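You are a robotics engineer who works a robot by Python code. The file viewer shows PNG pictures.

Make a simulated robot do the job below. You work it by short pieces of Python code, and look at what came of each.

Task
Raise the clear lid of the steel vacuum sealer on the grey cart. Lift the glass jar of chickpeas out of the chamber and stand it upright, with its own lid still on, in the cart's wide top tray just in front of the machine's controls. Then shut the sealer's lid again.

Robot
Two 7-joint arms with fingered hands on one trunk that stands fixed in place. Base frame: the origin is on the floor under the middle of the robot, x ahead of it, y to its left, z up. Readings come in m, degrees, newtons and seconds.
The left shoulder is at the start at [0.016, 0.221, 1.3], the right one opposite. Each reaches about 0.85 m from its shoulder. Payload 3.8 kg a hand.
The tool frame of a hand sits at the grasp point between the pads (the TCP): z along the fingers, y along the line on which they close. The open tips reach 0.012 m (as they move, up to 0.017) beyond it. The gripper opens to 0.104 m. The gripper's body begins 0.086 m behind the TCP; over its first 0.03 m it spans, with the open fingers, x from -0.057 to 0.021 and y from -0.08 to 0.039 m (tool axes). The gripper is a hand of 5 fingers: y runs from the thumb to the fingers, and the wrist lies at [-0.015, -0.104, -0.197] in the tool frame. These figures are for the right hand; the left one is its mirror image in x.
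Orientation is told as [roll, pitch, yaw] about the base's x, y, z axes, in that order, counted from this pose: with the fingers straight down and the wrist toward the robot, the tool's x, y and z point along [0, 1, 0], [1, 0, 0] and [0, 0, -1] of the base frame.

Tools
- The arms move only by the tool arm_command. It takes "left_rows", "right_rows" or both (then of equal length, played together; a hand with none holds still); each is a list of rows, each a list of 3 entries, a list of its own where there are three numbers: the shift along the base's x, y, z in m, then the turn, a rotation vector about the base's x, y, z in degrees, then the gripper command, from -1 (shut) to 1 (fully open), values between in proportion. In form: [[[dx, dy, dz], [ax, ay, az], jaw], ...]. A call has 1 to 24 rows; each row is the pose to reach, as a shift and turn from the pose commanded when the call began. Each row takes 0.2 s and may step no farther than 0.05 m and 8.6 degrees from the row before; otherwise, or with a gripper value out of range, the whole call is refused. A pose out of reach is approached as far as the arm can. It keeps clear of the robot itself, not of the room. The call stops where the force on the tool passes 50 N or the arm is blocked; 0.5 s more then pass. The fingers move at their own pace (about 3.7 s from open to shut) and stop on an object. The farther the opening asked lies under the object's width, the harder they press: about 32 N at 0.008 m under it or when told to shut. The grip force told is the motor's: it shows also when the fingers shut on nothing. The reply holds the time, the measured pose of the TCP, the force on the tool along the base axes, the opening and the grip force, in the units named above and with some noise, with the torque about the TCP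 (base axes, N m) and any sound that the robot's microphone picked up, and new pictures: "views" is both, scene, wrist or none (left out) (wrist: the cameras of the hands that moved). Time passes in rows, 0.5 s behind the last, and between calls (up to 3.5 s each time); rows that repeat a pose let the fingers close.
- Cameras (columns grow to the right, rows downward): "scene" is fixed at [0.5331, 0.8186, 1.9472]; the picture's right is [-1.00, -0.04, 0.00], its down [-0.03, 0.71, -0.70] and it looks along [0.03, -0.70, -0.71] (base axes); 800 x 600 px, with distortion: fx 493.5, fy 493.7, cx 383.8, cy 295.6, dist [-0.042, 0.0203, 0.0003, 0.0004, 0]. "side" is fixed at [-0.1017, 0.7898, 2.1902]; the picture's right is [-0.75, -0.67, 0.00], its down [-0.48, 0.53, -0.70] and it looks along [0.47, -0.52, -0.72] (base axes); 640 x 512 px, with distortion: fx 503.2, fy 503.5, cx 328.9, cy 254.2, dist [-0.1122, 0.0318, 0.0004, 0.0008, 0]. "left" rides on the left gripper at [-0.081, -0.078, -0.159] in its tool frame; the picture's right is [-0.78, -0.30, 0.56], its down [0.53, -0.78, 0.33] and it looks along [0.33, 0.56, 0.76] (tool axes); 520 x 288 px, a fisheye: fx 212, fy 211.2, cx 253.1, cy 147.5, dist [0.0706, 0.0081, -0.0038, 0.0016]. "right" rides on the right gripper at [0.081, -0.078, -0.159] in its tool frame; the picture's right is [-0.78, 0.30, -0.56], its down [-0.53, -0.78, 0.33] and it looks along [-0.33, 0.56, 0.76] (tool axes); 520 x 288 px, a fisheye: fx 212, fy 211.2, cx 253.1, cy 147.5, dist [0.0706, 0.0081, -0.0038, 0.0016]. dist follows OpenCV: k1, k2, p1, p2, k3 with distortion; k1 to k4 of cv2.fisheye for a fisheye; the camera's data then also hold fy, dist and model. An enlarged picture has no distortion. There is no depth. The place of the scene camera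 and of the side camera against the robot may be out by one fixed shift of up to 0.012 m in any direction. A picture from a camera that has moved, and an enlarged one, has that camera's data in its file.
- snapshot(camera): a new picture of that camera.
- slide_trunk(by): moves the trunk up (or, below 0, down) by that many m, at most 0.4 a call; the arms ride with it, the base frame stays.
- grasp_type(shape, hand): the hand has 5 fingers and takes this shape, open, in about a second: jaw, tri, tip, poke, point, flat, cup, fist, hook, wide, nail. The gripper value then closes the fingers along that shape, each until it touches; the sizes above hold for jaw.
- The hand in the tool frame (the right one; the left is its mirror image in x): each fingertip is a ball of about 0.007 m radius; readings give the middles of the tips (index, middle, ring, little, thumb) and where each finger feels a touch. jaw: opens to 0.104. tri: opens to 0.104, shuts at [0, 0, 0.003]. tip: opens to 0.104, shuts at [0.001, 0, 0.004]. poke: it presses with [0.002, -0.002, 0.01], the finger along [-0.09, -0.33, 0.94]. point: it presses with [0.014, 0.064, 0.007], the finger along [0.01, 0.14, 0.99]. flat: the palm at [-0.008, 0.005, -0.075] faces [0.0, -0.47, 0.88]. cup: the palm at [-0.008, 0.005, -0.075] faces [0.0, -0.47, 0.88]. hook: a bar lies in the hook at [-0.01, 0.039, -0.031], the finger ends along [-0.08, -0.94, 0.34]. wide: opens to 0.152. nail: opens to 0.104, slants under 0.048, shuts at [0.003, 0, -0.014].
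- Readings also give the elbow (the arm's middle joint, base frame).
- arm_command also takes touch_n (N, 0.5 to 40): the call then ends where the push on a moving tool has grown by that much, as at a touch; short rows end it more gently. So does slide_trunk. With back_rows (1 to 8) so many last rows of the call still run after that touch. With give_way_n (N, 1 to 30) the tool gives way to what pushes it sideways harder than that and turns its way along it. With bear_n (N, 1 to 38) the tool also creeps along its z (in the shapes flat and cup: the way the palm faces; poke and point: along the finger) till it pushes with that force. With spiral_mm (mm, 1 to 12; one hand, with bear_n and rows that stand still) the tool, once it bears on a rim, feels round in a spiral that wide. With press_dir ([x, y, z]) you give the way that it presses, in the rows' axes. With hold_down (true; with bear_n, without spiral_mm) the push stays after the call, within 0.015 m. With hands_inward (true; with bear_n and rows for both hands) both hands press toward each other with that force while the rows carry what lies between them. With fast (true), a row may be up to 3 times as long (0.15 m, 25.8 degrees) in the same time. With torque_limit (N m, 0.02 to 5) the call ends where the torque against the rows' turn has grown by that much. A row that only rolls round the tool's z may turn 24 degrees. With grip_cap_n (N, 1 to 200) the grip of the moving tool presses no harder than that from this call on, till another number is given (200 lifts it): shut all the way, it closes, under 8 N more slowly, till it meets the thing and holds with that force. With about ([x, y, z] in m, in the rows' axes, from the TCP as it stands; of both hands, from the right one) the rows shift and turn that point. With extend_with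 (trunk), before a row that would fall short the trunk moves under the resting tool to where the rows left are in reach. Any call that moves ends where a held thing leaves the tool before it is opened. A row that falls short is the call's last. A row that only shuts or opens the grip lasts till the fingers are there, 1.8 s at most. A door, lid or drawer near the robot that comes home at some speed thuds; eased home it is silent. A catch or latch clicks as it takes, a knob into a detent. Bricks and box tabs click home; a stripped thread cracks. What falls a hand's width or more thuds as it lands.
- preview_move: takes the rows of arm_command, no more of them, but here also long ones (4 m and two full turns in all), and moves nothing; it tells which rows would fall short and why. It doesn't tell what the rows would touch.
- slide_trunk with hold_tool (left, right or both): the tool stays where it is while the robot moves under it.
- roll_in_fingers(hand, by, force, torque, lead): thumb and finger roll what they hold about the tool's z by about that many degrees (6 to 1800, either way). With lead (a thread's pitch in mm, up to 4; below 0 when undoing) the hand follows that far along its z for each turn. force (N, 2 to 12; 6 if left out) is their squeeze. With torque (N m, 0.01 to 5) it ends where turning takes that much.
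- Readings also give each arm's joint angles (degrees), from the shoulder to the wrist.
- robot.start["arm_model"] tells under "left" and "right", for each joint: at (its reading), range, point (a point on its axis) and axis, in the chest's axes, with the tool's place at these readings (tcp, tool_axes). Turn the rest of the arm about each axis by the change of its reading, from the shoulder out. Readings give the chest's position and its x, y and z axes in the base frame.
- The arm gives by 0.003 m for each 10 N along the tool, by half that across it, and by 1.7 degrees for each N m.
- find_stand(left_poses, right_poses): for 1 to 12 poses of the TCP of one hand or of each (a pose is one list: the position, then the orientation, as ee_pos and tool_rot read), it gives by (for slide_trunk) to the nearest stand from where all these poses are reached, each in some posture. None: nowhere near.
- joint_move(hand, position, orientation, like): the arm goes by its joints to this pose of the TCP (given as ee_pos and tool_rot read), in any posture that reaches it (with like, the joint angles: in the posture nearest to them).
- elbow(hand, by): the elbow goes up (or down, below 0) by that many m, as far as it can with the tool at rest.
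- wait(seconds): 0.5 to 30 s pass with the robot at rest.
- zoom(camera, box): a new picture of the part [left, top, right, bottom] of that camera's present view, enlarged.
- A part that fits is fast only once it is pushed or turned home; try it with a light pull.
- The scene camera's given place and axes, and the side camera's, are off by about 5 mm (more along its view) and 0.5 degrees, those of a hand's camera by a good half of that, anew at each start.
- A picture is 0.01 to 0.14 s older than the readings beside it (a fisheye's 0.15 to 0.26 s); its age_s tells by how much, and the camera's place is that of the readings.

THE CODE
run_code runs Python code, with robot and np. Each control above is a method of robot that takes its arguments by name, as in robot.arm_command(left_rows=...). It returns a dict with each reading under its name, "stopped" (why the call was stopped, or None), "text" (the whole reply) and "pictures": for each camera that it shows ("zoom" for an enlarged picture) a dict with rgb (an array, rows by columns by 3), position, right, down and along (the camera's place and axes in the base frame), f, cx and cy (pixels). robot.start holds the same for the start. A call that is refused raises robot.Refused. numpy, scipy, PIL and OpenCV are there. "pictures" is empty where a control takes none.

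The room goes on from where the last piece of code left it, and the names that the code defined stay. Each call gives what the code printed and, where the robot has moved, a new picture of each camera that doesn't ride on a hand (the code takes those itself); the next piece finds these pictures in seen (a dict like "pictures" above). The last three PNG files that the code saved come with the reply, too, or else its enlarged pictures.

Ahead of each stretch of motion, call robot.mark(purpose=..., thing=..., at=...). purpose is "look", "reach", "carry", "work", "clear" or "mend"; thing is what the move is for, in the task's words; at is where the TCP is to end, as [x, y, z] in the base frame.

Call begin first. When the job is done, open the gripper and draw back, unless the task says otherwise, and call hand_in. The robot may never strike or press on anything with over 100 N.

Request:
begin()

```text
The code runs in /workdir/runs/start0.
time: 0.0
left_ee_pos: [0.3798, 0.2022, 1.5516]
left_tool_rot: [0.1, 0.0, 0.1]
left_contact_force: [0.3, 0.5, 0.2]
left_ft_torque: [0.0, 0.0, 0.02]
left_opening: 0.1037
left_finger_force: 0.0
left_shape: jaw
left_fingertips: [[-0.0059, 0.058, 0.0028], [0.0104, 0.0587, 0.0042], [0.0281, 0.0598, -0.0002], [0.043, 0.0568, -0.0193], [-0.0001, -0.0588, 0.0015]]
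left_joint angles: [-8.7, 143.2, 58.8, 78.2, 122.9, -94.8, 33.4]
left_elbow: [0.0724, 0.3743, 1.5405]
right_ee_pos: [0.4593, -0.0649, 1.5985]
right_tool_rot: [0.2, -0.2, 0.1]
right_contact_force: [-0.7, -0.3, -0.2]
right_ft_torque: [0.02, 0.01, -0.01]
right_opening: 0.1037
right_finger_force: 0.2
right_shape: jaw
right_fingertips: [[0.0067, 0.0582, 0.0031], [-0.0113, 0.0591, 0.0041], [-0.0275, 0.0591, 0.0005], [-0.0431, 0.0563, -0.019], [-0.0003, -0.0589, 0.0018]]
right_joint angles: [146.7, 2.0, -89.4, 28.7, -82.0, 106.6, -151.9]
right_elbow: [0.1838, -0.2009, 1.5388]
trunk travel left (down, up): [-0.371, 0.086]
chest position: [-0.0234, -0.0001, 1.3015]
chest axes: [[0.9998, -0.0002, -0.021], [0.0002, 1.0, -0.0001], [0.021, 0.0001, 0.9998]]
at 0 s; pictures: scene, side
```

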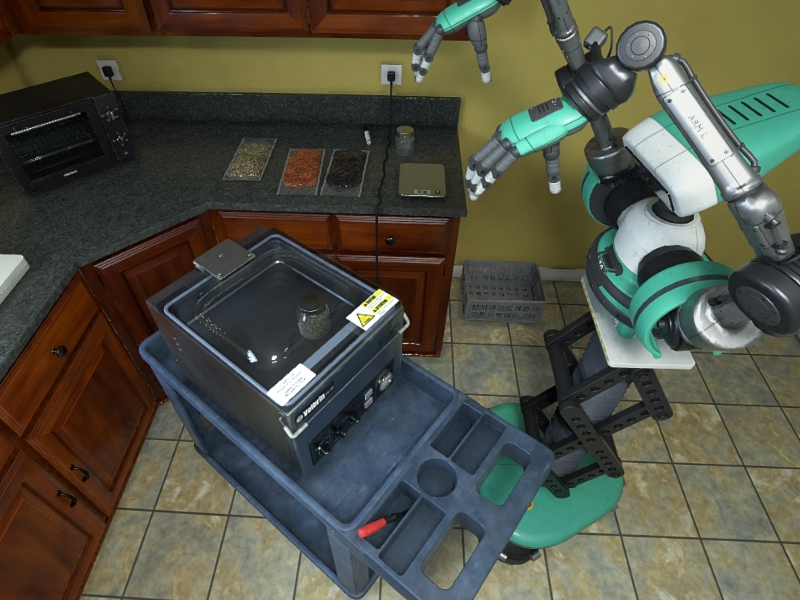

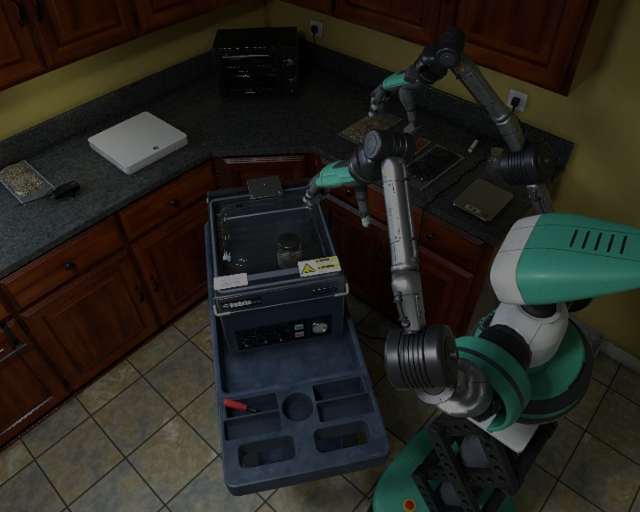

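```python
from PIL import Image
import cv2
print(robot.start.keys())
for k,v in robot.start['pictures'].items():
    print(k,{a:b for a,b in v.items() if a!='rgb'})
print(robot.start['arm_model'])
z1=robot.zoom(camera='scene',box=[130,200,450,500])
z2=robot.zoom(camera='side',box=[180,160,380,380])
Image.fromarray(z1['pictures']['zoom']['rgb']).save('a.png')
Image.fromarray(z2['pictures']['zoom']['rgb']).save('b.png')
print({a:b for a,b in z1['pictures']['zoom'].items() if a!='rgb'},z1['pictures']['zoom']['rgb'].shape)
print({a:b for a,b in z2['pictures']['zoom'].items() if a!='rgb'},z2['pictures']['zoom']['rgb'].shape)
```

```text
dict_keys(['stopped', 'text', 'time', 'left_ee_pos', 'left_tool_rot', 'left_contact_force', 'left_ft_torque', 'left_opening', 'left_finger_force', 'left_shape', 'left_fingertips', 'left_joint angles', 'left_elbow', 'right_ee_pos', 'right_tool_rot', 'right_contact_force', 'right_ft_torque', 'right_opening', 'right_finger_force', 'right_shape', 'right_fingertips', 'right_joint angles', 'right_elbow', 'trunk travel left (down, up)', 'chest position', 'chest axes', 'pictures', 'arm_model'])
scene {'position': array([0.5331, 0.8186, 1.9472]), 'right': array([-0.9991, -0.0415,  0.    ]), 'down': array([-0.0297,  0.7139, -0.6997]), 'along': array([ 0.0291, -0.6991, -0.7145]), 'f': 493.5, 'cx': 383.8, 'cy': 295.6, 'fy': 493.7, 'dist': array([-0.042 ,  0.0203,  0.0003,  0.0004,  0.    ]), 'model': 'radial', 'age_s': 0.048}
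right {'position': array([0.3819, 0.0155, 1.7557]), 'right': array([ 0.2947, -0.7767,  0.5567]), 'down': array([-0.7762, -0.5343, -0.3346]), 'along': array([ 0.5573, -0.3335, -0.7603]), 'f': 212.0, 'cx': 253.1, 'cy': 147.5, 'fy': 211.2, 'dist': array([ 0.0706,  0.0081, -0.0038,  0.0016]), 'model': 'fisheye', 'age_s': 0.162}
left {'position': array([0.3015, 0.1217, 1.7097]), 'right': array([-0.296 , -0.7763, -0.5565]), 'down': array([-0.7766,  0.5348, -0.3329]), 'along': array([ 0.5561,  0.3337, -0.7612]), 'f': 212.0, 'cx': 253.1, 'cy': 147.5, 'fy': 211.2, 'dist': array([ 0.0706,  0.0081, -0.0038,  0.0016]), 'model': 'fisheye', 'age_s': 0.153}
side {'position': array([-0.1017,  0.7898,  2.1902]), 'right': array([-0.7452, -0.6668,  0.    ]), 'down': array([-0.4775,  0.5336, -0.6981]), 'along': array([ 0.4655, -0.5202, -0.716 ]), 'f': 503.2, 'cx': 328.9, 'cy': 254.2, 'fy': 503.5, 'dist': array([-0.1122,  0.0318,  0.0004,  0.0008,  0.    ]), 'model': 'radial', 'age_s': 0.033}
{'left': {'at': [-8.72, 143.18, 58.83, 78.24, 122.88, -94.8, 33.44], 'range': [[-66.0, 170.0], [-23.0, 147.0], [-147.0, 147.0], [2.0, 144.0], [-164.0, 164.0], [-115.0, 115.0], [-172.0, 172.0]], 'point': [[0.0398, 0.152, 0.0003], [0.0398, 0.221, 0.0003], [0.0504, 0.2735, 0.0696], [0.0926, 0.3757, 0.244], [0.1557, 0.3397, 0.3253], [0.2899, 0.2173, 0.4548], [0.324, 0.2173, 0.4116]], 'axis': [[0.0, -1.0, -0.0001], [0.9885, 0.0, -0.1515], [-0.1213, -0.5992, -0.7914], [0.7987, 0.4144, -0.4362], [-0.6017, 0.5485, -0.5806], [-0.4325, -0.8349, -0.3405], [-0.6188, 0.0001, 0.7856]], 'slides': [False, False, False, False, False, False, False], 'tcp': [0.3986, 0.2023, 0.2598], 'tool_axes': [[-0.0006, 1.0, -0.0006], [0.9998, 0.0006, 0.0214], [0.0214, -0.0005, -0.9998]]}, 'right': {'at': [146.68, 1.96, -89.43, 28.71,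 -81.96, 106.55, -151.94], 'range': [[-66.0, 170.0], [-23.0, 147.0], [-147.0, 147.0], [2.0, 144.0], [-164.0, 164.0], [-115.0, 115.0], [-172.0, 172.0]], 'point': [[0.0398, -0.1522, 0.0002], [0.0398, -0.2212, 0.0002], [0.0879, -0.2242, 0.0734], [0.2004, -0.2016, 0.2451], [0.259, -0.1808, 0.3347], [0.3674, -0.0805, 0.5018], [0.4016, -0.0804, 0.4586]], 'axis': [[0.0, -1.0, -0.0001], [0.8357, 0.0, -0.5492], [0.5489, -0.0343, 0.8352], [-0.8358, -0.01, 0.5489], [0.4864, 0.45, 0.7489], [-0.3689, 0.8828, -0.2908], [0.6206, 0.001, -0.7841]], 'slides': [False, False, False, False, False, False, False], 'tcp': [0.4765, -0.0652, 0.3071], 'tool_axes': [[0.0, 1.0, 0.0013], [0.9997, 0.0, 0.0238], [0.0238, 0.0013, -0.9997]]}}
{'position': array([0.5331, 0.8186, 1.9472]), 'right': array([-0.9991, -0.0415,  0.    ]), 'down': array([-0.0297,  0.7139, -0.6997]), 'along': array([ 0.0291, -0.6991, -0.7145]), 'f': 976.3, 'cx': 588.9, 'cy': 191.3, 'age_s': 0.048} (602, 800, 3)
{'position': array([-0.1017,  0.7898,  2.1902]), 'right': array([-0.7452, -0.6668,  0.    ]), 'down': array([-0.4775,  0.5336, -0.6981]), 'along': array([ 0.4655, -0.5202, -0.716 ]), 'f': 1153.2, 'cx': 434.5, 'cy': 218.9, 'age_s': 0.033} (512, 640, 3)
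at 0 s; pictures: a.png, b.png
```

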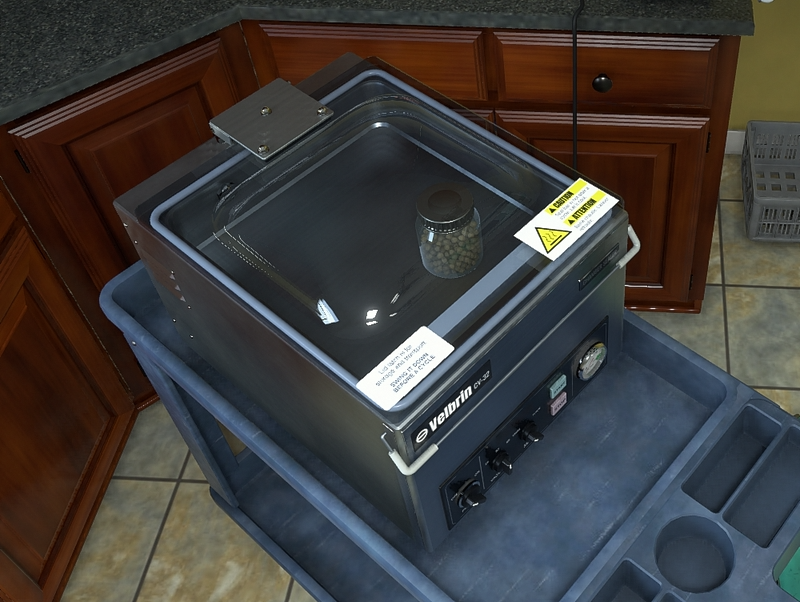

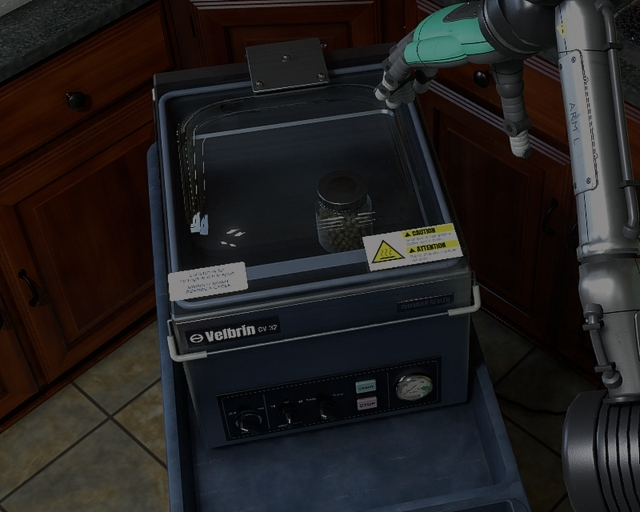

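```python
Z={}
def zm(cam,box,name,gamma=1.0):
    z=robot.zoom(camera=cam,box=box)['pictures']['zoom']
    Z[name]=z
    im=z['rgb']
    if gamma!=1: im=(255*(im/255.)**gamma).astype(np.uint8)
    Image.fromarray(im).save(name+'.png')
    return z
zm('scene',[250,350,350,450],'a',0.7)
zm('scene',[330,270,430,350],'b',0.7)
zm('side',[200,240,360,350],'c',0.55)
```

```text
at 0 s; pictures: a.png, b.png, c.png
```

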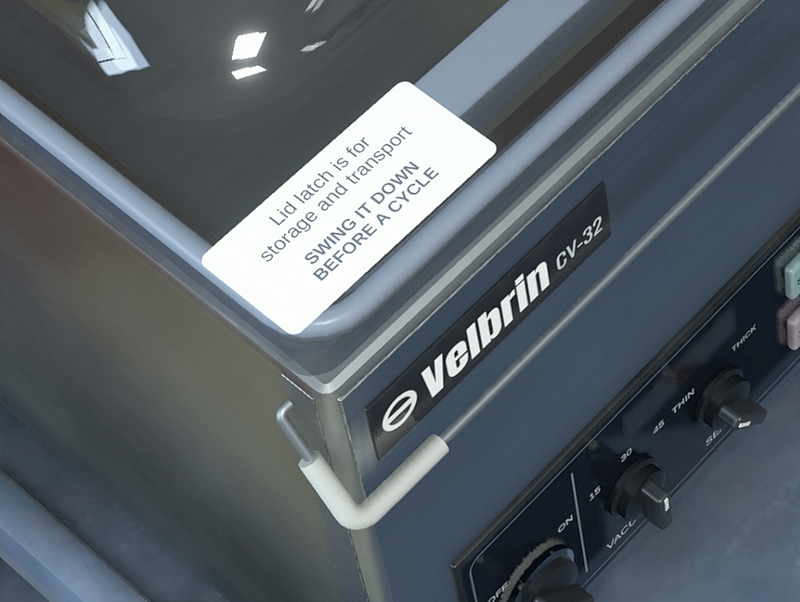

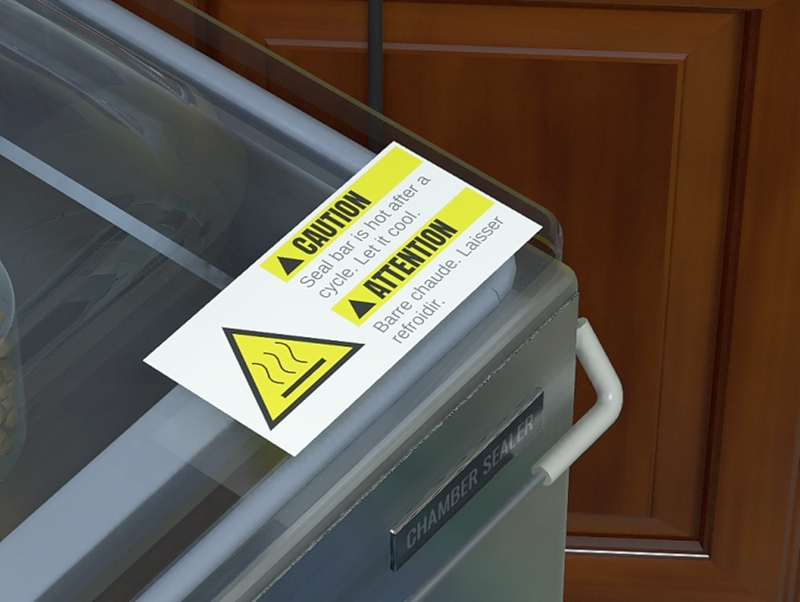

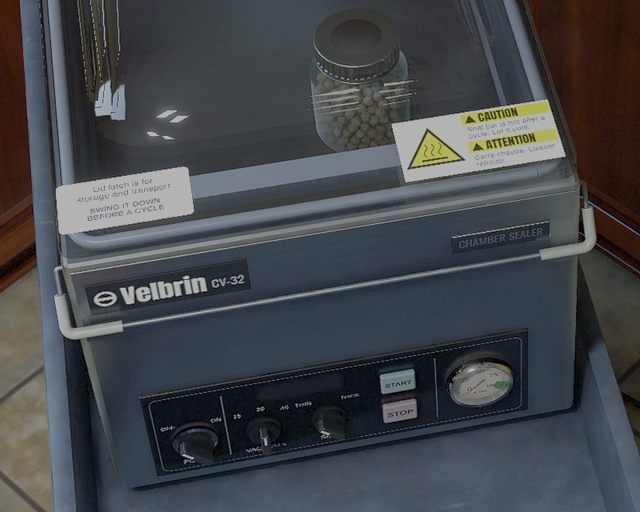

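```python
def ray(p,uv):
    u,v=uv
    fy=p.get('fy',p['f'])
    K=np.array([[p['f'],0,p['cx']],[0,fy,p['cy']],[0,0,1]])
    pts=np.array([[[u,v]]],float)
    if p.get('model')=='fisheye':
        x,y=cv2.fisheye.undistortPoints(pts,K,np.array(p['dist']))[0,0]
    elif 'dist' in p:
        x,y=cv2.undistortPoints(pts,K,np.array(p['dist']))[0,0]
    else:
        x,y=(u-p['cx'])/p['f'],(v-p['cy'])/fy
    d=x*np.array(p['right'])+y*np.array(p['down'])+np.array(p['along'])
    return np.array(p['position']),d/np.linalg.norm(d)
def tri(*obs):
    A=np.zeros((3,3));b=np.zeros(3);rs=[]
    for p,uv in obs:
        o,d=ray(p,uv);M=np.eye(3)-np.outer(d,d);A+=M;b+=M@o;rs.append((o,M))
    X=np.linalg.solve(A,b)
    return X,[np.linalg.norm(M@(X-o)) for o,M in rs]
def proj(p,X):
    X=np.atleast_2d(X)-p['position']
    c=np.stack([X@p['right'],X@p['down'],X@p['along']],1)
    fy=p.get('fy',p['f'])
    K=np.array([[p['f'],0,p['cx']],[0,fy,p['cy']],[0,0,1]])
    if p.get('model')=='fisheye':
        return cv2.fisheye.projectPoints(c[None],np.zeros(3),np.zeros(3),K,np.array(p['dist']))[0][0]
    return cv2.projectPoints(c,np.zeros(3),np.zeros(3),K,np.array(p.get('dist',np.zeros(5))))[0][:,0]
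def onz(p,uv,z):
    o,d=ray(p,uv);return o+d*(z-o[2])/d[2]
np.set_printoptions(precision=4,suppress=True,linewidth=150)
A,B,C=Z['a'],Z['b'],Z['c']
for n,o in dict(cauBL=((B,(143,360)),(C,(392,123))),cauFL=((B,(294,456)),(C,(404,181))),cauFR=((B,(542,227)),(C,(565,157))),cauBR=((B,(394,142)),(C,(551,100))),
  latL=((A,(443,441)),(C,(123,326))),latR=((B,(540,474)),(C,(542,254))),
  namTR=((A,(605,182)),(C,(247,260))),namBL=((A,(378,459)),(C,(90,314))),chTR=((B,(543,391)),(C,(549,222))),chBL=((B,(392,570)),(C,(453,252))),
  pivL=((A,(287,404)),(C,(58,268)))).items():
    print(n,*tri(*o))
A0,B0,C0=A,B,C
zm('scene',[170,215,290,305],'a',0.7)
zm('side',[195,160,325,250],'b',0.5)
zm('scene',[280,280,360,350],'c',0.6)
```

```text
cauBL [0.647  0.0896 1.1189] [np.float64(0.006017541509441599), np.float64(0.00601754150944147)]
cauFL [0.5996 0.1255 1.1195] [np.float64(0.005925442593973896), np.float64(0.0059254425939738765)]
cauFR [0.5293 0.0293 1.1183] [np.float64(0.006115679299376157), np.float64(0.006115679299375907)]
cauBR [ 0.5769 -0.0095  1.1152] [np.float64(0.005833292368566395), np.float64(0.005833292368566321)]
latL [0.7119 0.3085 1.0306] [np.float64(0.007243204234855508), np.float64(0.007243204234855348)]
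latR [0.5277 0.0551 1.0314] [np.float64(0.005792658575221477), np.float64(0.005792658575221345)]
namTR [0.6616 0.2272 1.0727] [np.float64(0.006608709668323762), np.float64(0.006608709668323951)]
namBL [0.7311 0.3217 1.0407] [np.float64(0.007039590835353133), np.float64(0.007039590835353218)]
chTR [0.5274 0.0479 1.063 ] [np.float64(0.00613685048818282), np.float64(0.006136850488182854)]
chBL [0.5727 0.1049 1.0423] [np.float64(0.005808307945592822), np.float64(0.005808307945592763)]
pivL [0.7565 0.3232 1.0756] [np.float64(0.007963404227666355), np.float64(0.007963404227666377)]
at 0 s; pictures: a.png, b.png, c.png
```

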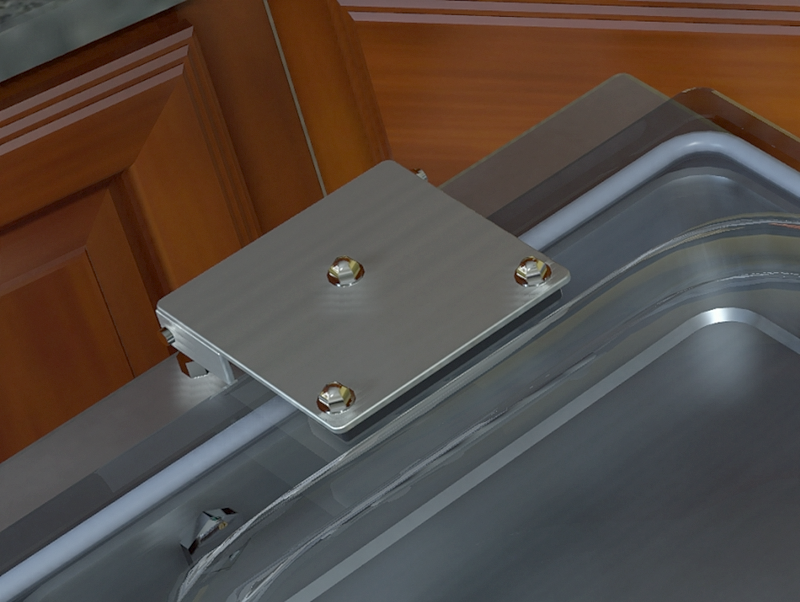

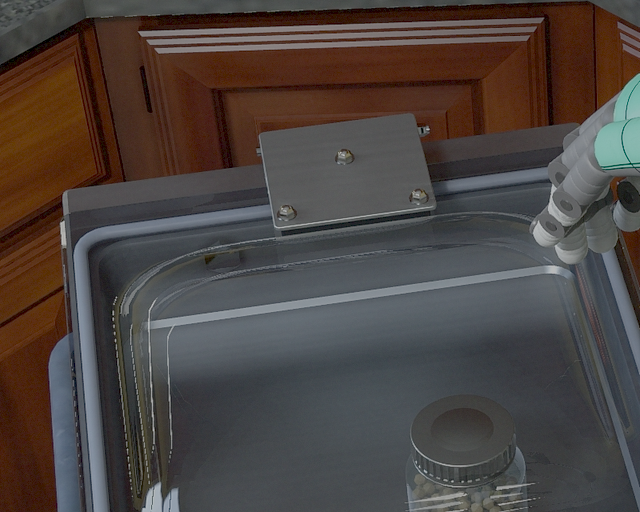

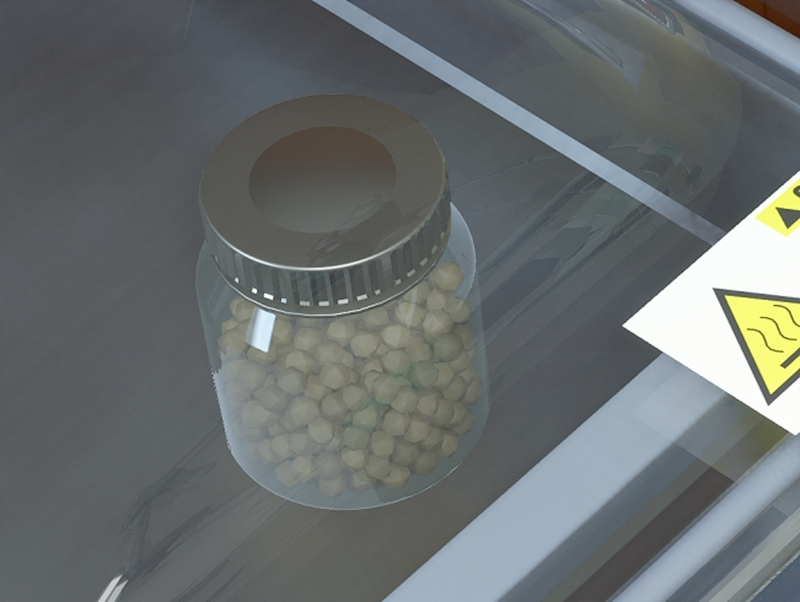

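```python
A1,B1,C1=Z['a'],Z['b'],Z['c']
for c in ['left','right']:
    p=robot.snapshot(camera=c)['pictures'][c]
    Z[c]=p
    Image.fromarray(p['rgb']).resize((1040,576),Image.LANCZOS).save(c+'.png')
```

```text
at 0 s; pictures: left.png, right.png
```

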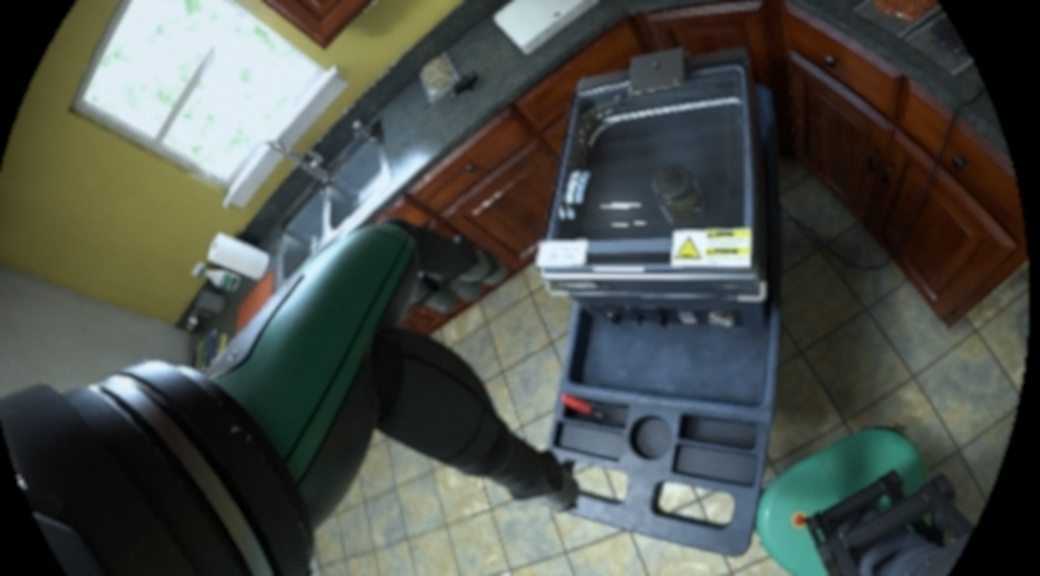

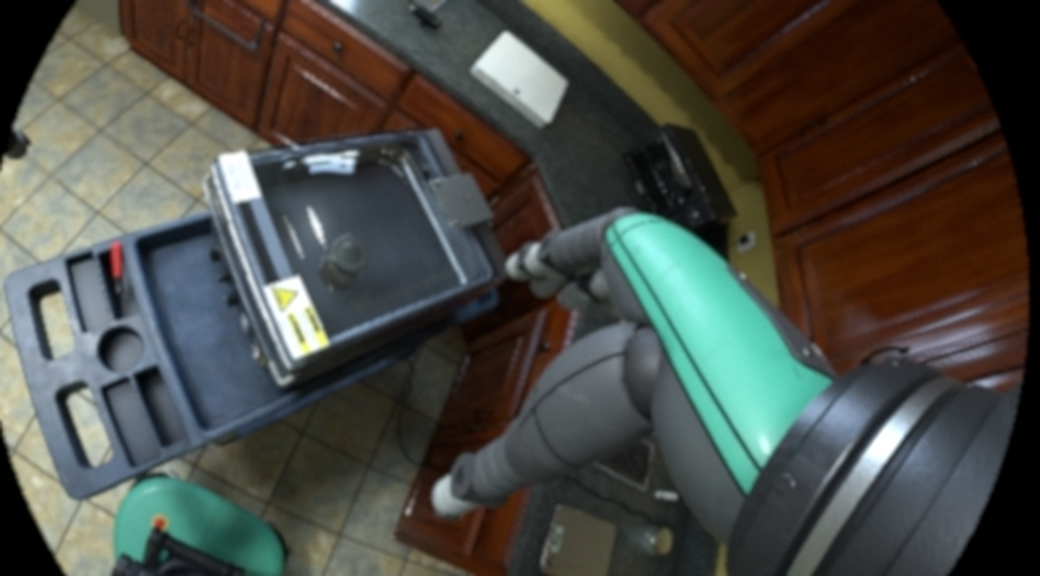

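```python
L0=zm('left',[255,15,400,165],'a',0.7)
R0=zm('right',[90,50,260,200],'b',0.7)
L1=zm('left',[255,110,400,280],'c',0.7)
print(L0['rgb'].shape,R0['rgb'].shape)
for n in 'abc':
    im=Image.open(n+'.png');im.resize((im.width*2,im.height*2),Image.LANCZOS).save(n+'.png')
```

```text
(520, 520, 3) (520, 520, 3)
at 0 s; pictures: a.png, b.png, c.png
```

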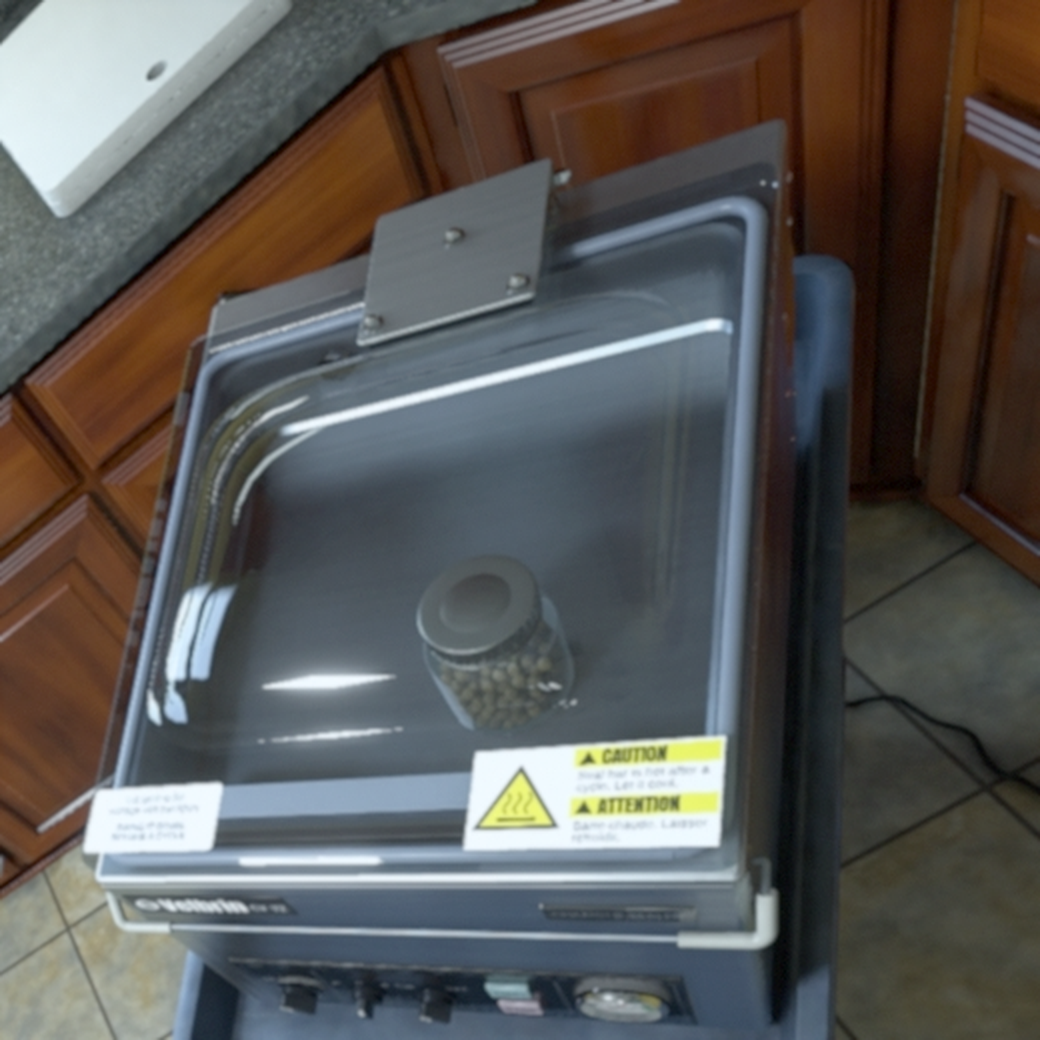

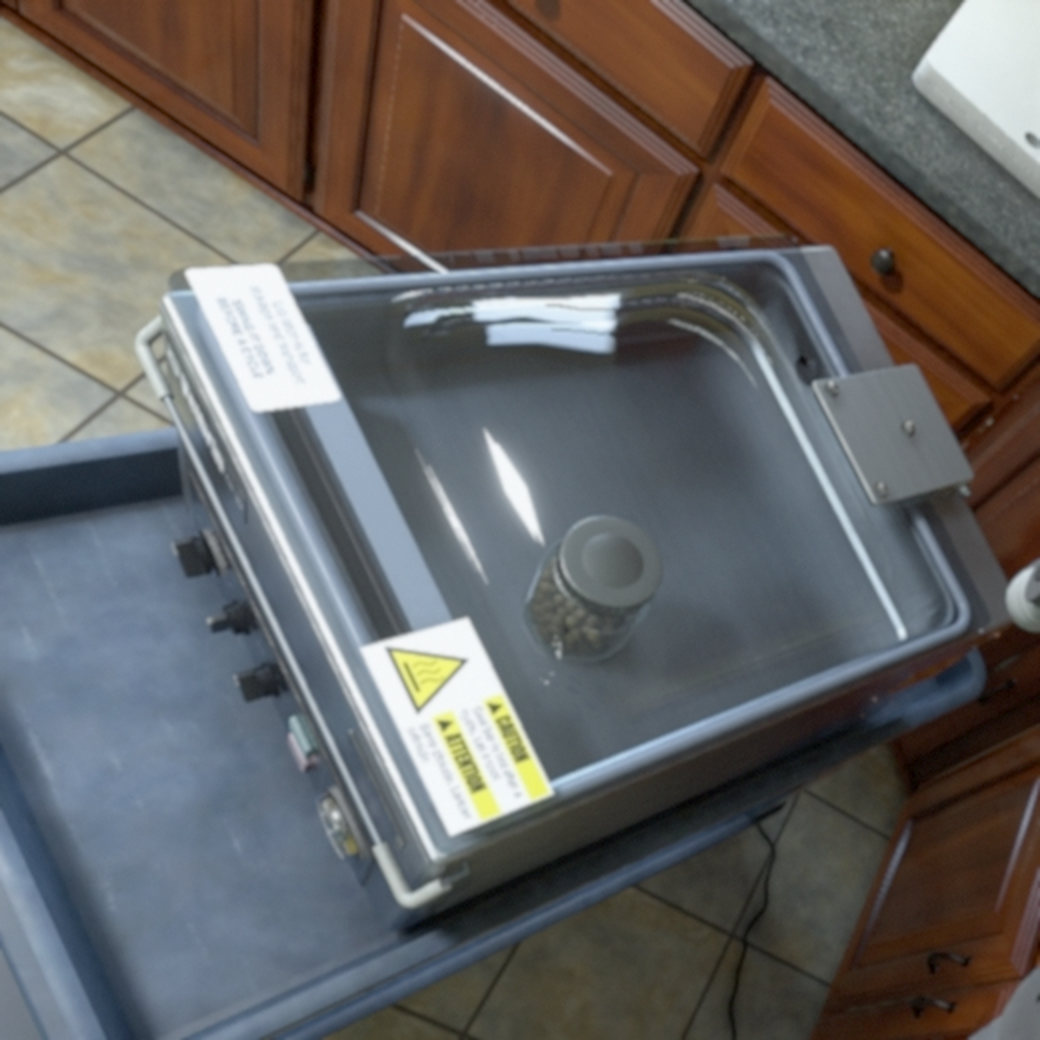

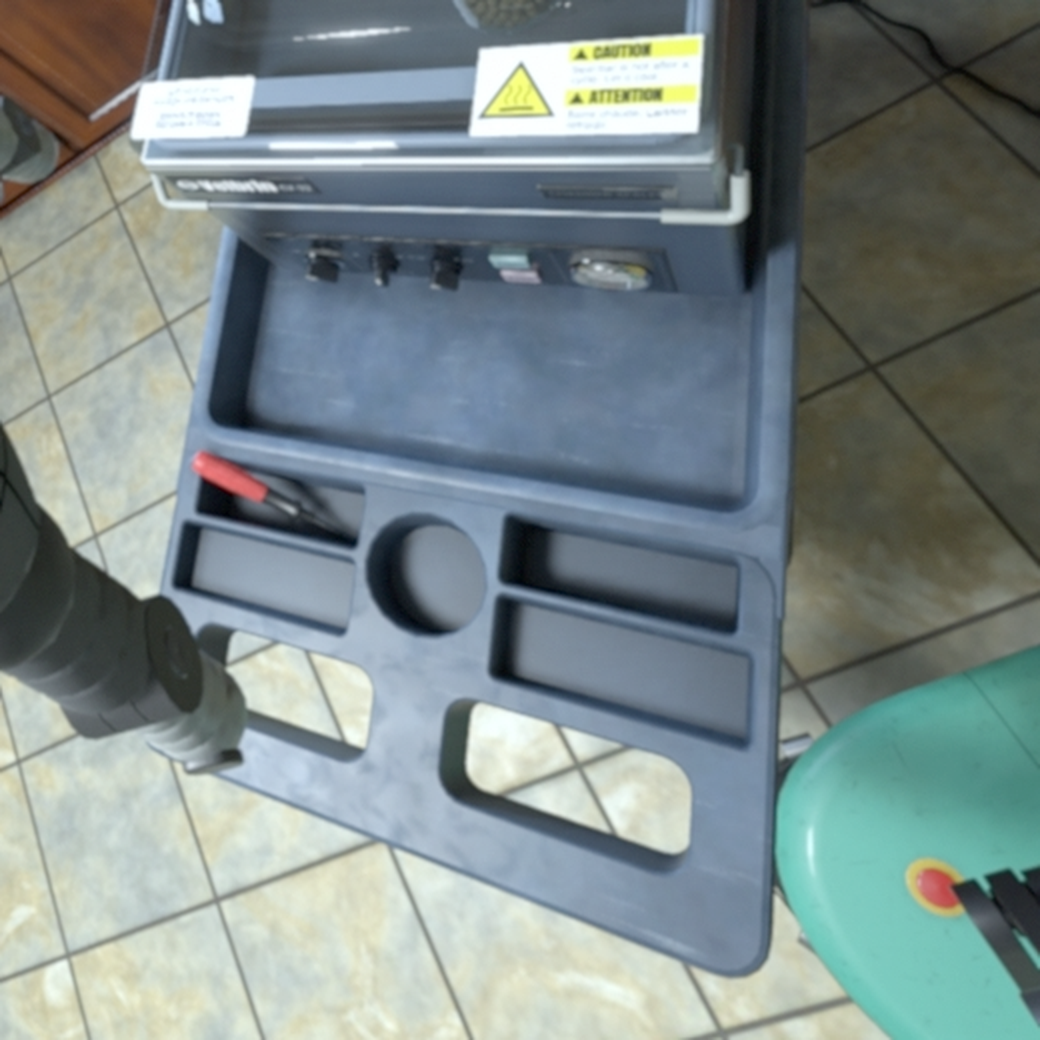

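```python
F0=zm('scene',[400,50,600,210],'a',0.8)
F1=zm('side',[290,90,450,240],'b',0.6)
T0=zm('scene',[280,340,560,600],'c',0.7)
```

```text
at 0 s; pictures: a.png, b.png, c.png
```

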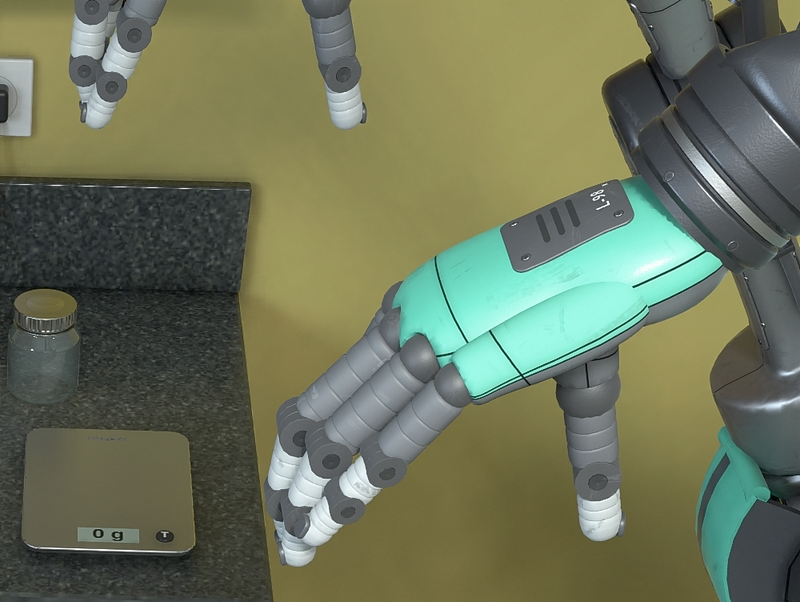

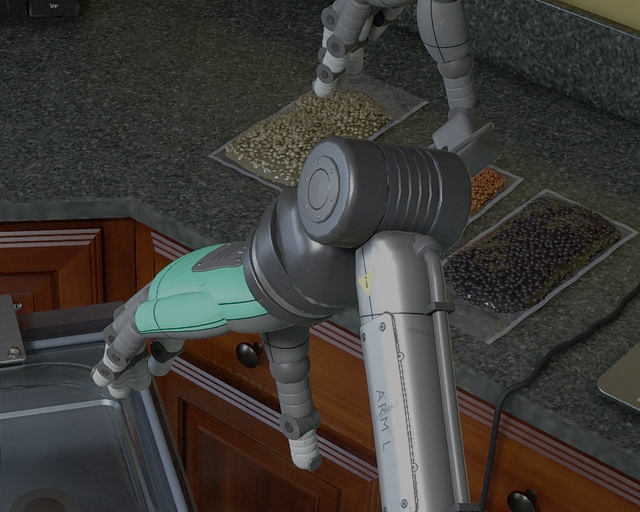

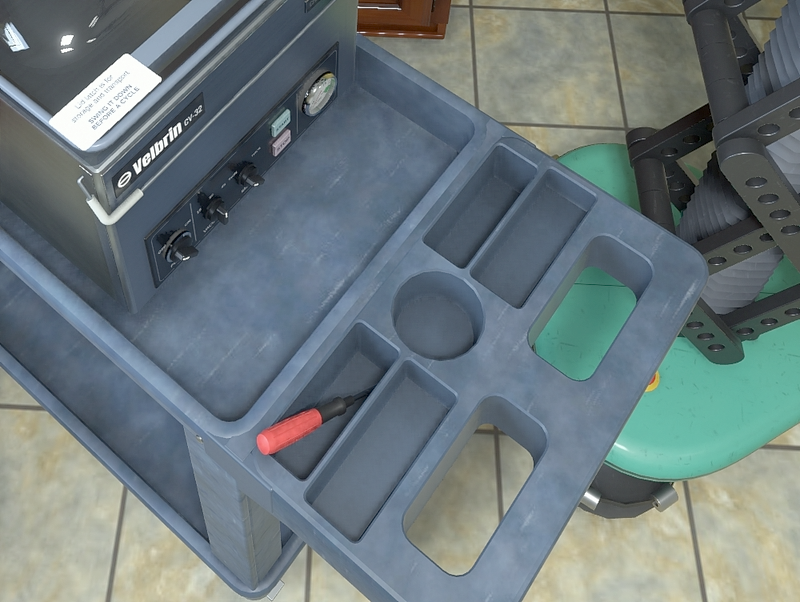

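```python
from scipy.spatial.transform import Rotation as Rot
from scipy.optimize import least_squares
R0m=np.array([[0,1,0],[1,0,0],[0,0,-1.]]).T
def toolR(rpy): return Rot.from_euler('xyz',rpy,degrees=True).as_matrix()@R0m
def rpyOf(R): return Rot.from_matrix(R@R0m.T).as_euler('xyz',degrees=True)
h=lambda u,v:((u+.5)/2-.5,(v+.5)/2-.5)
OBS={
'cauBL':[('scene',B0,(143,360)),('side',C0,(392,123)),('left',L0,h(474,751)),('right',R0,h(469,617))],
'cauFL':[('scene',B0,(294,456)),('side',C0,(404,181)),('left',L0,h(464,850)),('right',R0,h(361,648))],
'cauFR':[('scene',B0,(542,227)),('side',C0,(565,157)),('left',L0,h(720,846)),('right',R0,h(451,835))],
'cauBR':[('scene',B0,(394,142)),('side',C0,(551,100)),('left',L0,h(726,736)),('right',R0,h(553,793))],
'boltM':[('scene',A1,(345,268)),('side',B1,(344,156)),('left',L0,h(454,236)),('right',R0,h(909,428))],
'boltL':[('scene',A1,(336,396)),('side',B1,(286,212)),('left',L0,h(372,323)),('right',R0,h(834,387))],
'boltR':[('scene',A1,(532,269)),('side',B1,(418,196)),('left',L0,h(518,282)),('right',R0,h(882,489))],
'jar':[('scene',C1,(323,180)),('side',B1,(463,432)),('left',L0,h(478,603)),('right',R0,h(611,561))],
'latL':[('scene',A0,(443,441)),('side',C0,(123,326)),('left',L0,h(168,928)),('right',R0,h(165,397))],
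'latR':[('scene',B0,(540,474)),('side',C0,(542,254)),('left',L0,h(679,940)),('right',R0,h(379,846))],
'cup':[('scene',T0,(438,316)),('side',robot.start['pictures']['side'],(297.5,406.5)),('left',L1,h(426,574))],
}
s=robot.start
def tipsW(s,hand): return np.array(s[hand+'_ee_pos'])+np.array(s[hand+'_fingertips'])@toolR(s[hand+'_tool_rot']).T
KN=[('scene',F0,(600,524),tipsW(s,'left')[4]),('side',F1,(305,457),tipsW(s,'left')[4]),('scene',F0,(346,114),tipsW(s,'right')[4]),('scene',F0,(97,116),tipsW(s,'right')[0]),('side',F1,(323,88),tipsW(s,'right')[0])]
for c,p,uv,X in KN: print(c,uv,proj(p,X))
cams=['scene','side','left','right']
CAL={c:np.zeros(6) for c in cams}
def fix(c,p,cal=None):
    d=(cal or CAL)[c]
    M=np.array([p['right'],p['down'],p['along']]).T
    U,_,Vt=np.linalg.svd(M);M=U@Vt
    q=dict(p)
    Rb=np.eye(3) if c in('scene','side') else p.get('Rtool',R0m)
    Rc=Rot.from_rotvec(Rb@d[3:]).as_matrix()
    M=Rc@M
    q['position']=p['position']+Rb@d[:3];q['right'],q['down'],q['along']=M.T
    return q
def bundle():
    names=list(OBS)
    X0=np.concatenate([np.zeros(27)]+[tri(*[(p,uv) for c,p,uv in OBS[n]])[0] for n in names])
    def res(x):
        cal={c:x[6*i:6*i+6].copy() for i,c in enumerate(cams)}
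        r=[]
        sh=x[24:27]
        r+=list(sh/0.005)
        for c in cams:
            f=c in('scene','side')
            r+=list((cal[c][:3]-(sh if f else 0))/(0.004 if f else 0.002))+list(cal[c][3:]/np.radians(0.35 if f else 0.2))
        def e(c,p,uv,X,sg):
            o,d=ray(fix(c,p,cal),uv);v=X-o;v/=np.linalg.norm(v)
            return list(np.cross(v,d)/sg)
        for i,n in enumerate(names):
            for c,p,uv in OBS[n]: r+=e(c,p,uv,x[27+3*i:30+3*i],max(0.0006,0.8/p['f']))
        for c,p,uv,X in KN: r+=e(c,p,uv,X,0.002)
        return np.array(r)
    so=least_squares(res,X0)
    for i,c in enumerate(cams): CAL[c]=so.x[6*i:6*i+6];print(c,CAL[c][:3],np.degrees(CAL[c][3:]))
    cov=np.linalg.inv(so.jac.T@so.jac);sd=np.sqrt(np.diag(cov))
    P={n:so.x[27+3*i:30+3*i] for i,n in enumerate(names)}
    for i,n in enumerate(names): print(n,P[n],sd[27+3*i:30+3*i])
    print(so.cost,len(so.fun))
    return P
P=bundle()
```

```text
scene (600, 524) [[574.9065 517.1657]]
side (305, 457) [[314.4853 439.1872]]
scene (346, 114) [[321.8443 115.5708]]
scene (97, 116) [[ 75.7368 119.4134]]
side (323, 88) [[331.1763  73.8646]]
scene [ 0.0051 -0.0075 -0.0018] [0.2058 0.2166 0.3974]
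side [ 0.0033 -0.0093 -0.0005] [-0.1456 -0.2261 -0.1444]
left [ 0.0001 -0.002  -0.0032] [-0.0709 -0.1059 -0.1201]
right [-0.0013  0.0002  0.0004] [ 0.0337 -0.0551  0.1702]
cauBL [0.6572 0.0742 1.11  ] [0.0021 0.002  0.0035]
cauFL [0.6091 0.1092 1.1092] [0.0019 0.0019 0.0034]
cauFR [0.5387 0.0122 1.1086] [0.0018 0.0021 0.0035]
cauBR [ 0.5863 -0.0231  1.1089] [0.0019 0.0022 0.0036]
boltM [ 0.9898 -0.1052  1.1267] [0.0041 0.003  0.0042]
boltL [ 0.9741 -0.0357  1.1263] [0.0039 0.0027 0.0041]
boltR [ 0.9187 -0.1089  1.1262] [0.0037 0.0029 0.0041]
jar [0.7436 0.0246 1.1078] [0.0026 0.0022 0.0037]
latL [0.7192 0.2985 1.0276] [0.0025 0.002  0.004 ]
latR [0.5357 0.0424 1.0255] [0.0019 0.0021 0.0041]
cup [0.436  0.3179 0.8409] [0.0022 0.0024 0.0056]
19.907937412644728 171
at 0 s; pictures: none, as the robot has not moved
```

```python
yaw=np.radians(-35.8)
U=np.array([np.cos(yaw),np.sin(yaw),0]);V=np.array([-np.sin(yaw),np.cos(yaw),0]);W=np.array([0,0,1.])
Mm=np.array([U,V,W]).T
O=(P['latL']+P['latR'])/2;O[2]=0
toM=lambda X:(np.array(X)-O)@Mm
toB=lambda m:O+np.array(m)@Mm.T
for n in P: print(n,toM(P[n]))
def T(*obs):
    X,e=tri(*[(fix(c,p),uv) for c,p,uv in obs]);return toM(X),np.round(e,4)
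def Zp(c,p,uv,z): return toM(onz(fix(c,p),uv,z))
print('namTR',T(('scene',A0,(605,182)),('side',C0,(247,260))))
print('namBL',T(('scene',A0,(378,459)),('side',C0,(90,314))))
print('chTR',T(('scene',B0,(543,391)),('side',C0,(549,222))))
print('chBL',T(('scene',B0,(392,570)),('side',C0,(453,252))))
print('piv',T(('scene',A0,(287,404)),('side',C0,(58,268))))
print('hingeR',T(('scene',A1,(420,176)),('side',B1,(428,130)),('left',L0,h(566,177)),('right',R0,h(965,492))))
print('hingeL',T(('scene',A1,(166,336)),('side',B1,(258,151))))
print('bodyBR',T(('scene',A1,(622,73)),('left',L0,h(781,121))))
print('lidBR',T(('scene',A1,(703,89)),('left',L0,h(776,166))))
print('knob',T(('scene',A0,(665,505)),('side',C0,(265,445)),('left',L0,h(365,1012)),('right',R0,h(213,624))))
zm('scene',[270,385,320,425],'a',0.7)
zm('scene',[375,285,415,320],'b',0.7)
zm('right',[125,165,160,200],'c',0.7)
im=Image.open('c.png');im.resize((im.width*2,im.height*2),Image.LANCZOS).save('c.png')
A2,B2,C2=Z['a'],Z['b'],Z['c']
```

```text
cauBL [ 0.0804 -0.0606  1.11  ]
cauFL [ 0.021  -0.0604  1.1092]
cauFR [ 0.0206 -0.1802  1.1086]
cauBR [ 0.0799 -0.181   1.1089]
boltM [ 0.4552 -0.0116  1.1267]
boltL [0.4017 0.0356 1.1263]
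boltR [ 0.3997 -0.0562  1.1262]
jar [ 0.1795 -0.0503  1.1078]
latL [-0.0005  0.1575  1.0276]
latR [ 0.0005 -0.1575  1.0255]
cup [-0.2416  0.0076  0.8409]
namTR (array([0.0083, 0.0613, 1.0671]), array([0., 0.]))
namBL (array([0.0075, 0.1795, 1.0374]), array([0., 0.]))
chTR (array([ 0.0065, -0.165 ,  1.0548]), array([0.0002, 0.0002]))
chBL (array([ 0.009 , -0.0913,  1.0351]), array([0.0004, 0.0004]))
piv (array([0.028 , 0.1956, 1.0714]), array([0.0009, 0.0009]))
hingeR (array([ 0.4906, -0.0744,  1.1131]), array([0.0012, 0.0014, 0.0009, 0.0007]))
hingeL (array([0.4936, 0.0471, 1.112 ]), array([0.0002, 0.0002]))
bodyBR (array([ 0.5055, -0.1878,  1.0892]), array([0.0006, 0.0006]))
lidBR (array([ 0.4508, -0.1878,  1.107 ]), array([0.0009, 0.0009]))
knob (array([-0.0101,  0.0675,  0.8624]), array([0.0012, 0.002 , 0.0017, 0.0011]))
at 0 s; pictures: a.png, b.png, c.png
```

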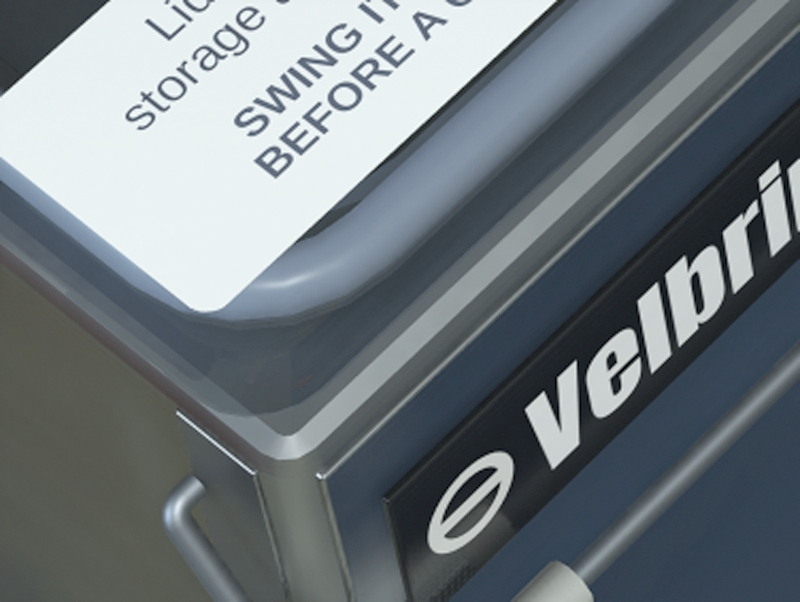

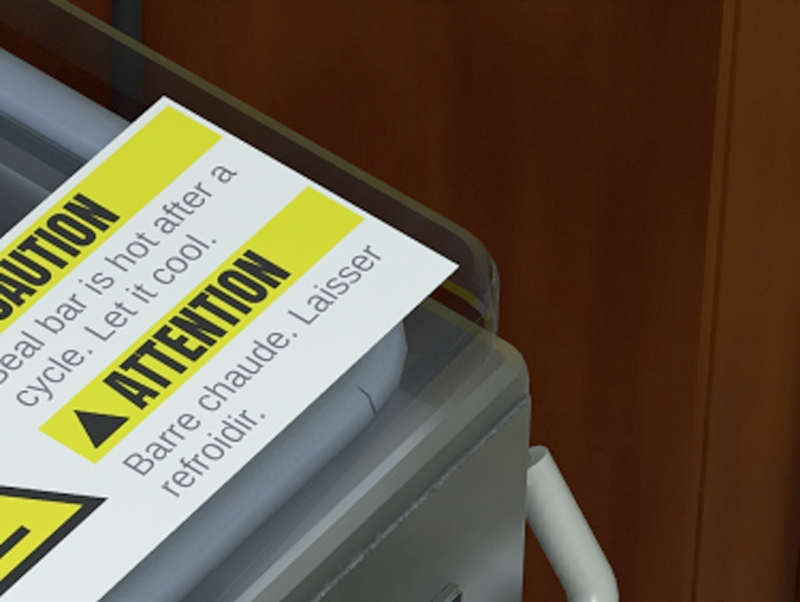

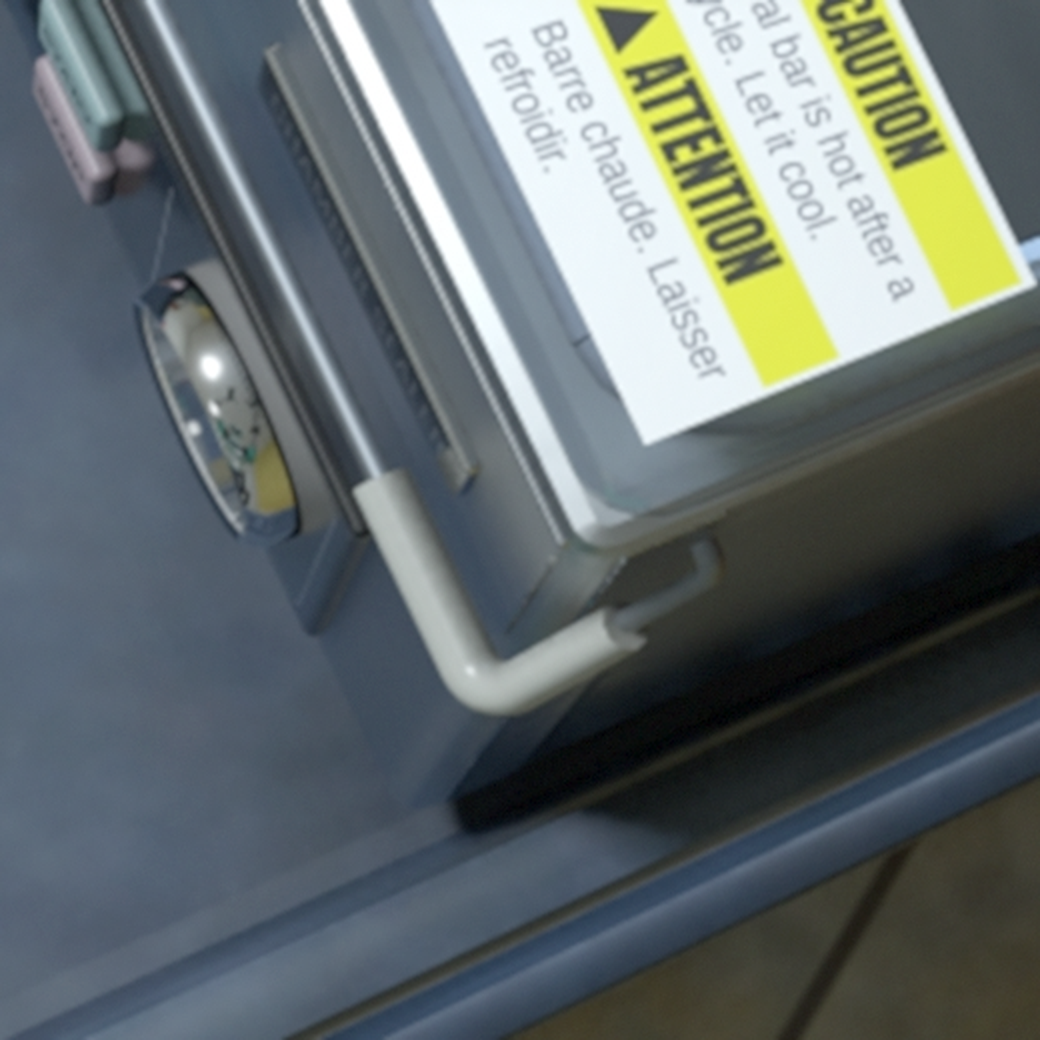

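```python
A3=zm('scene',[300,320,390,390],'a',0.7)
B3=zm('left',[262,112,312,152],'b',0.7)
C3=zm('left',[345,108,390,153],'c',0.7)
for n in 'bc':
    im=Image.open(n+'.png');im.resize((im.width*2,im.height*2),Image.LANCZOS).save(n+'.png')
```

```text
at 0 s; pictures: a.png, b.png, c.png
```

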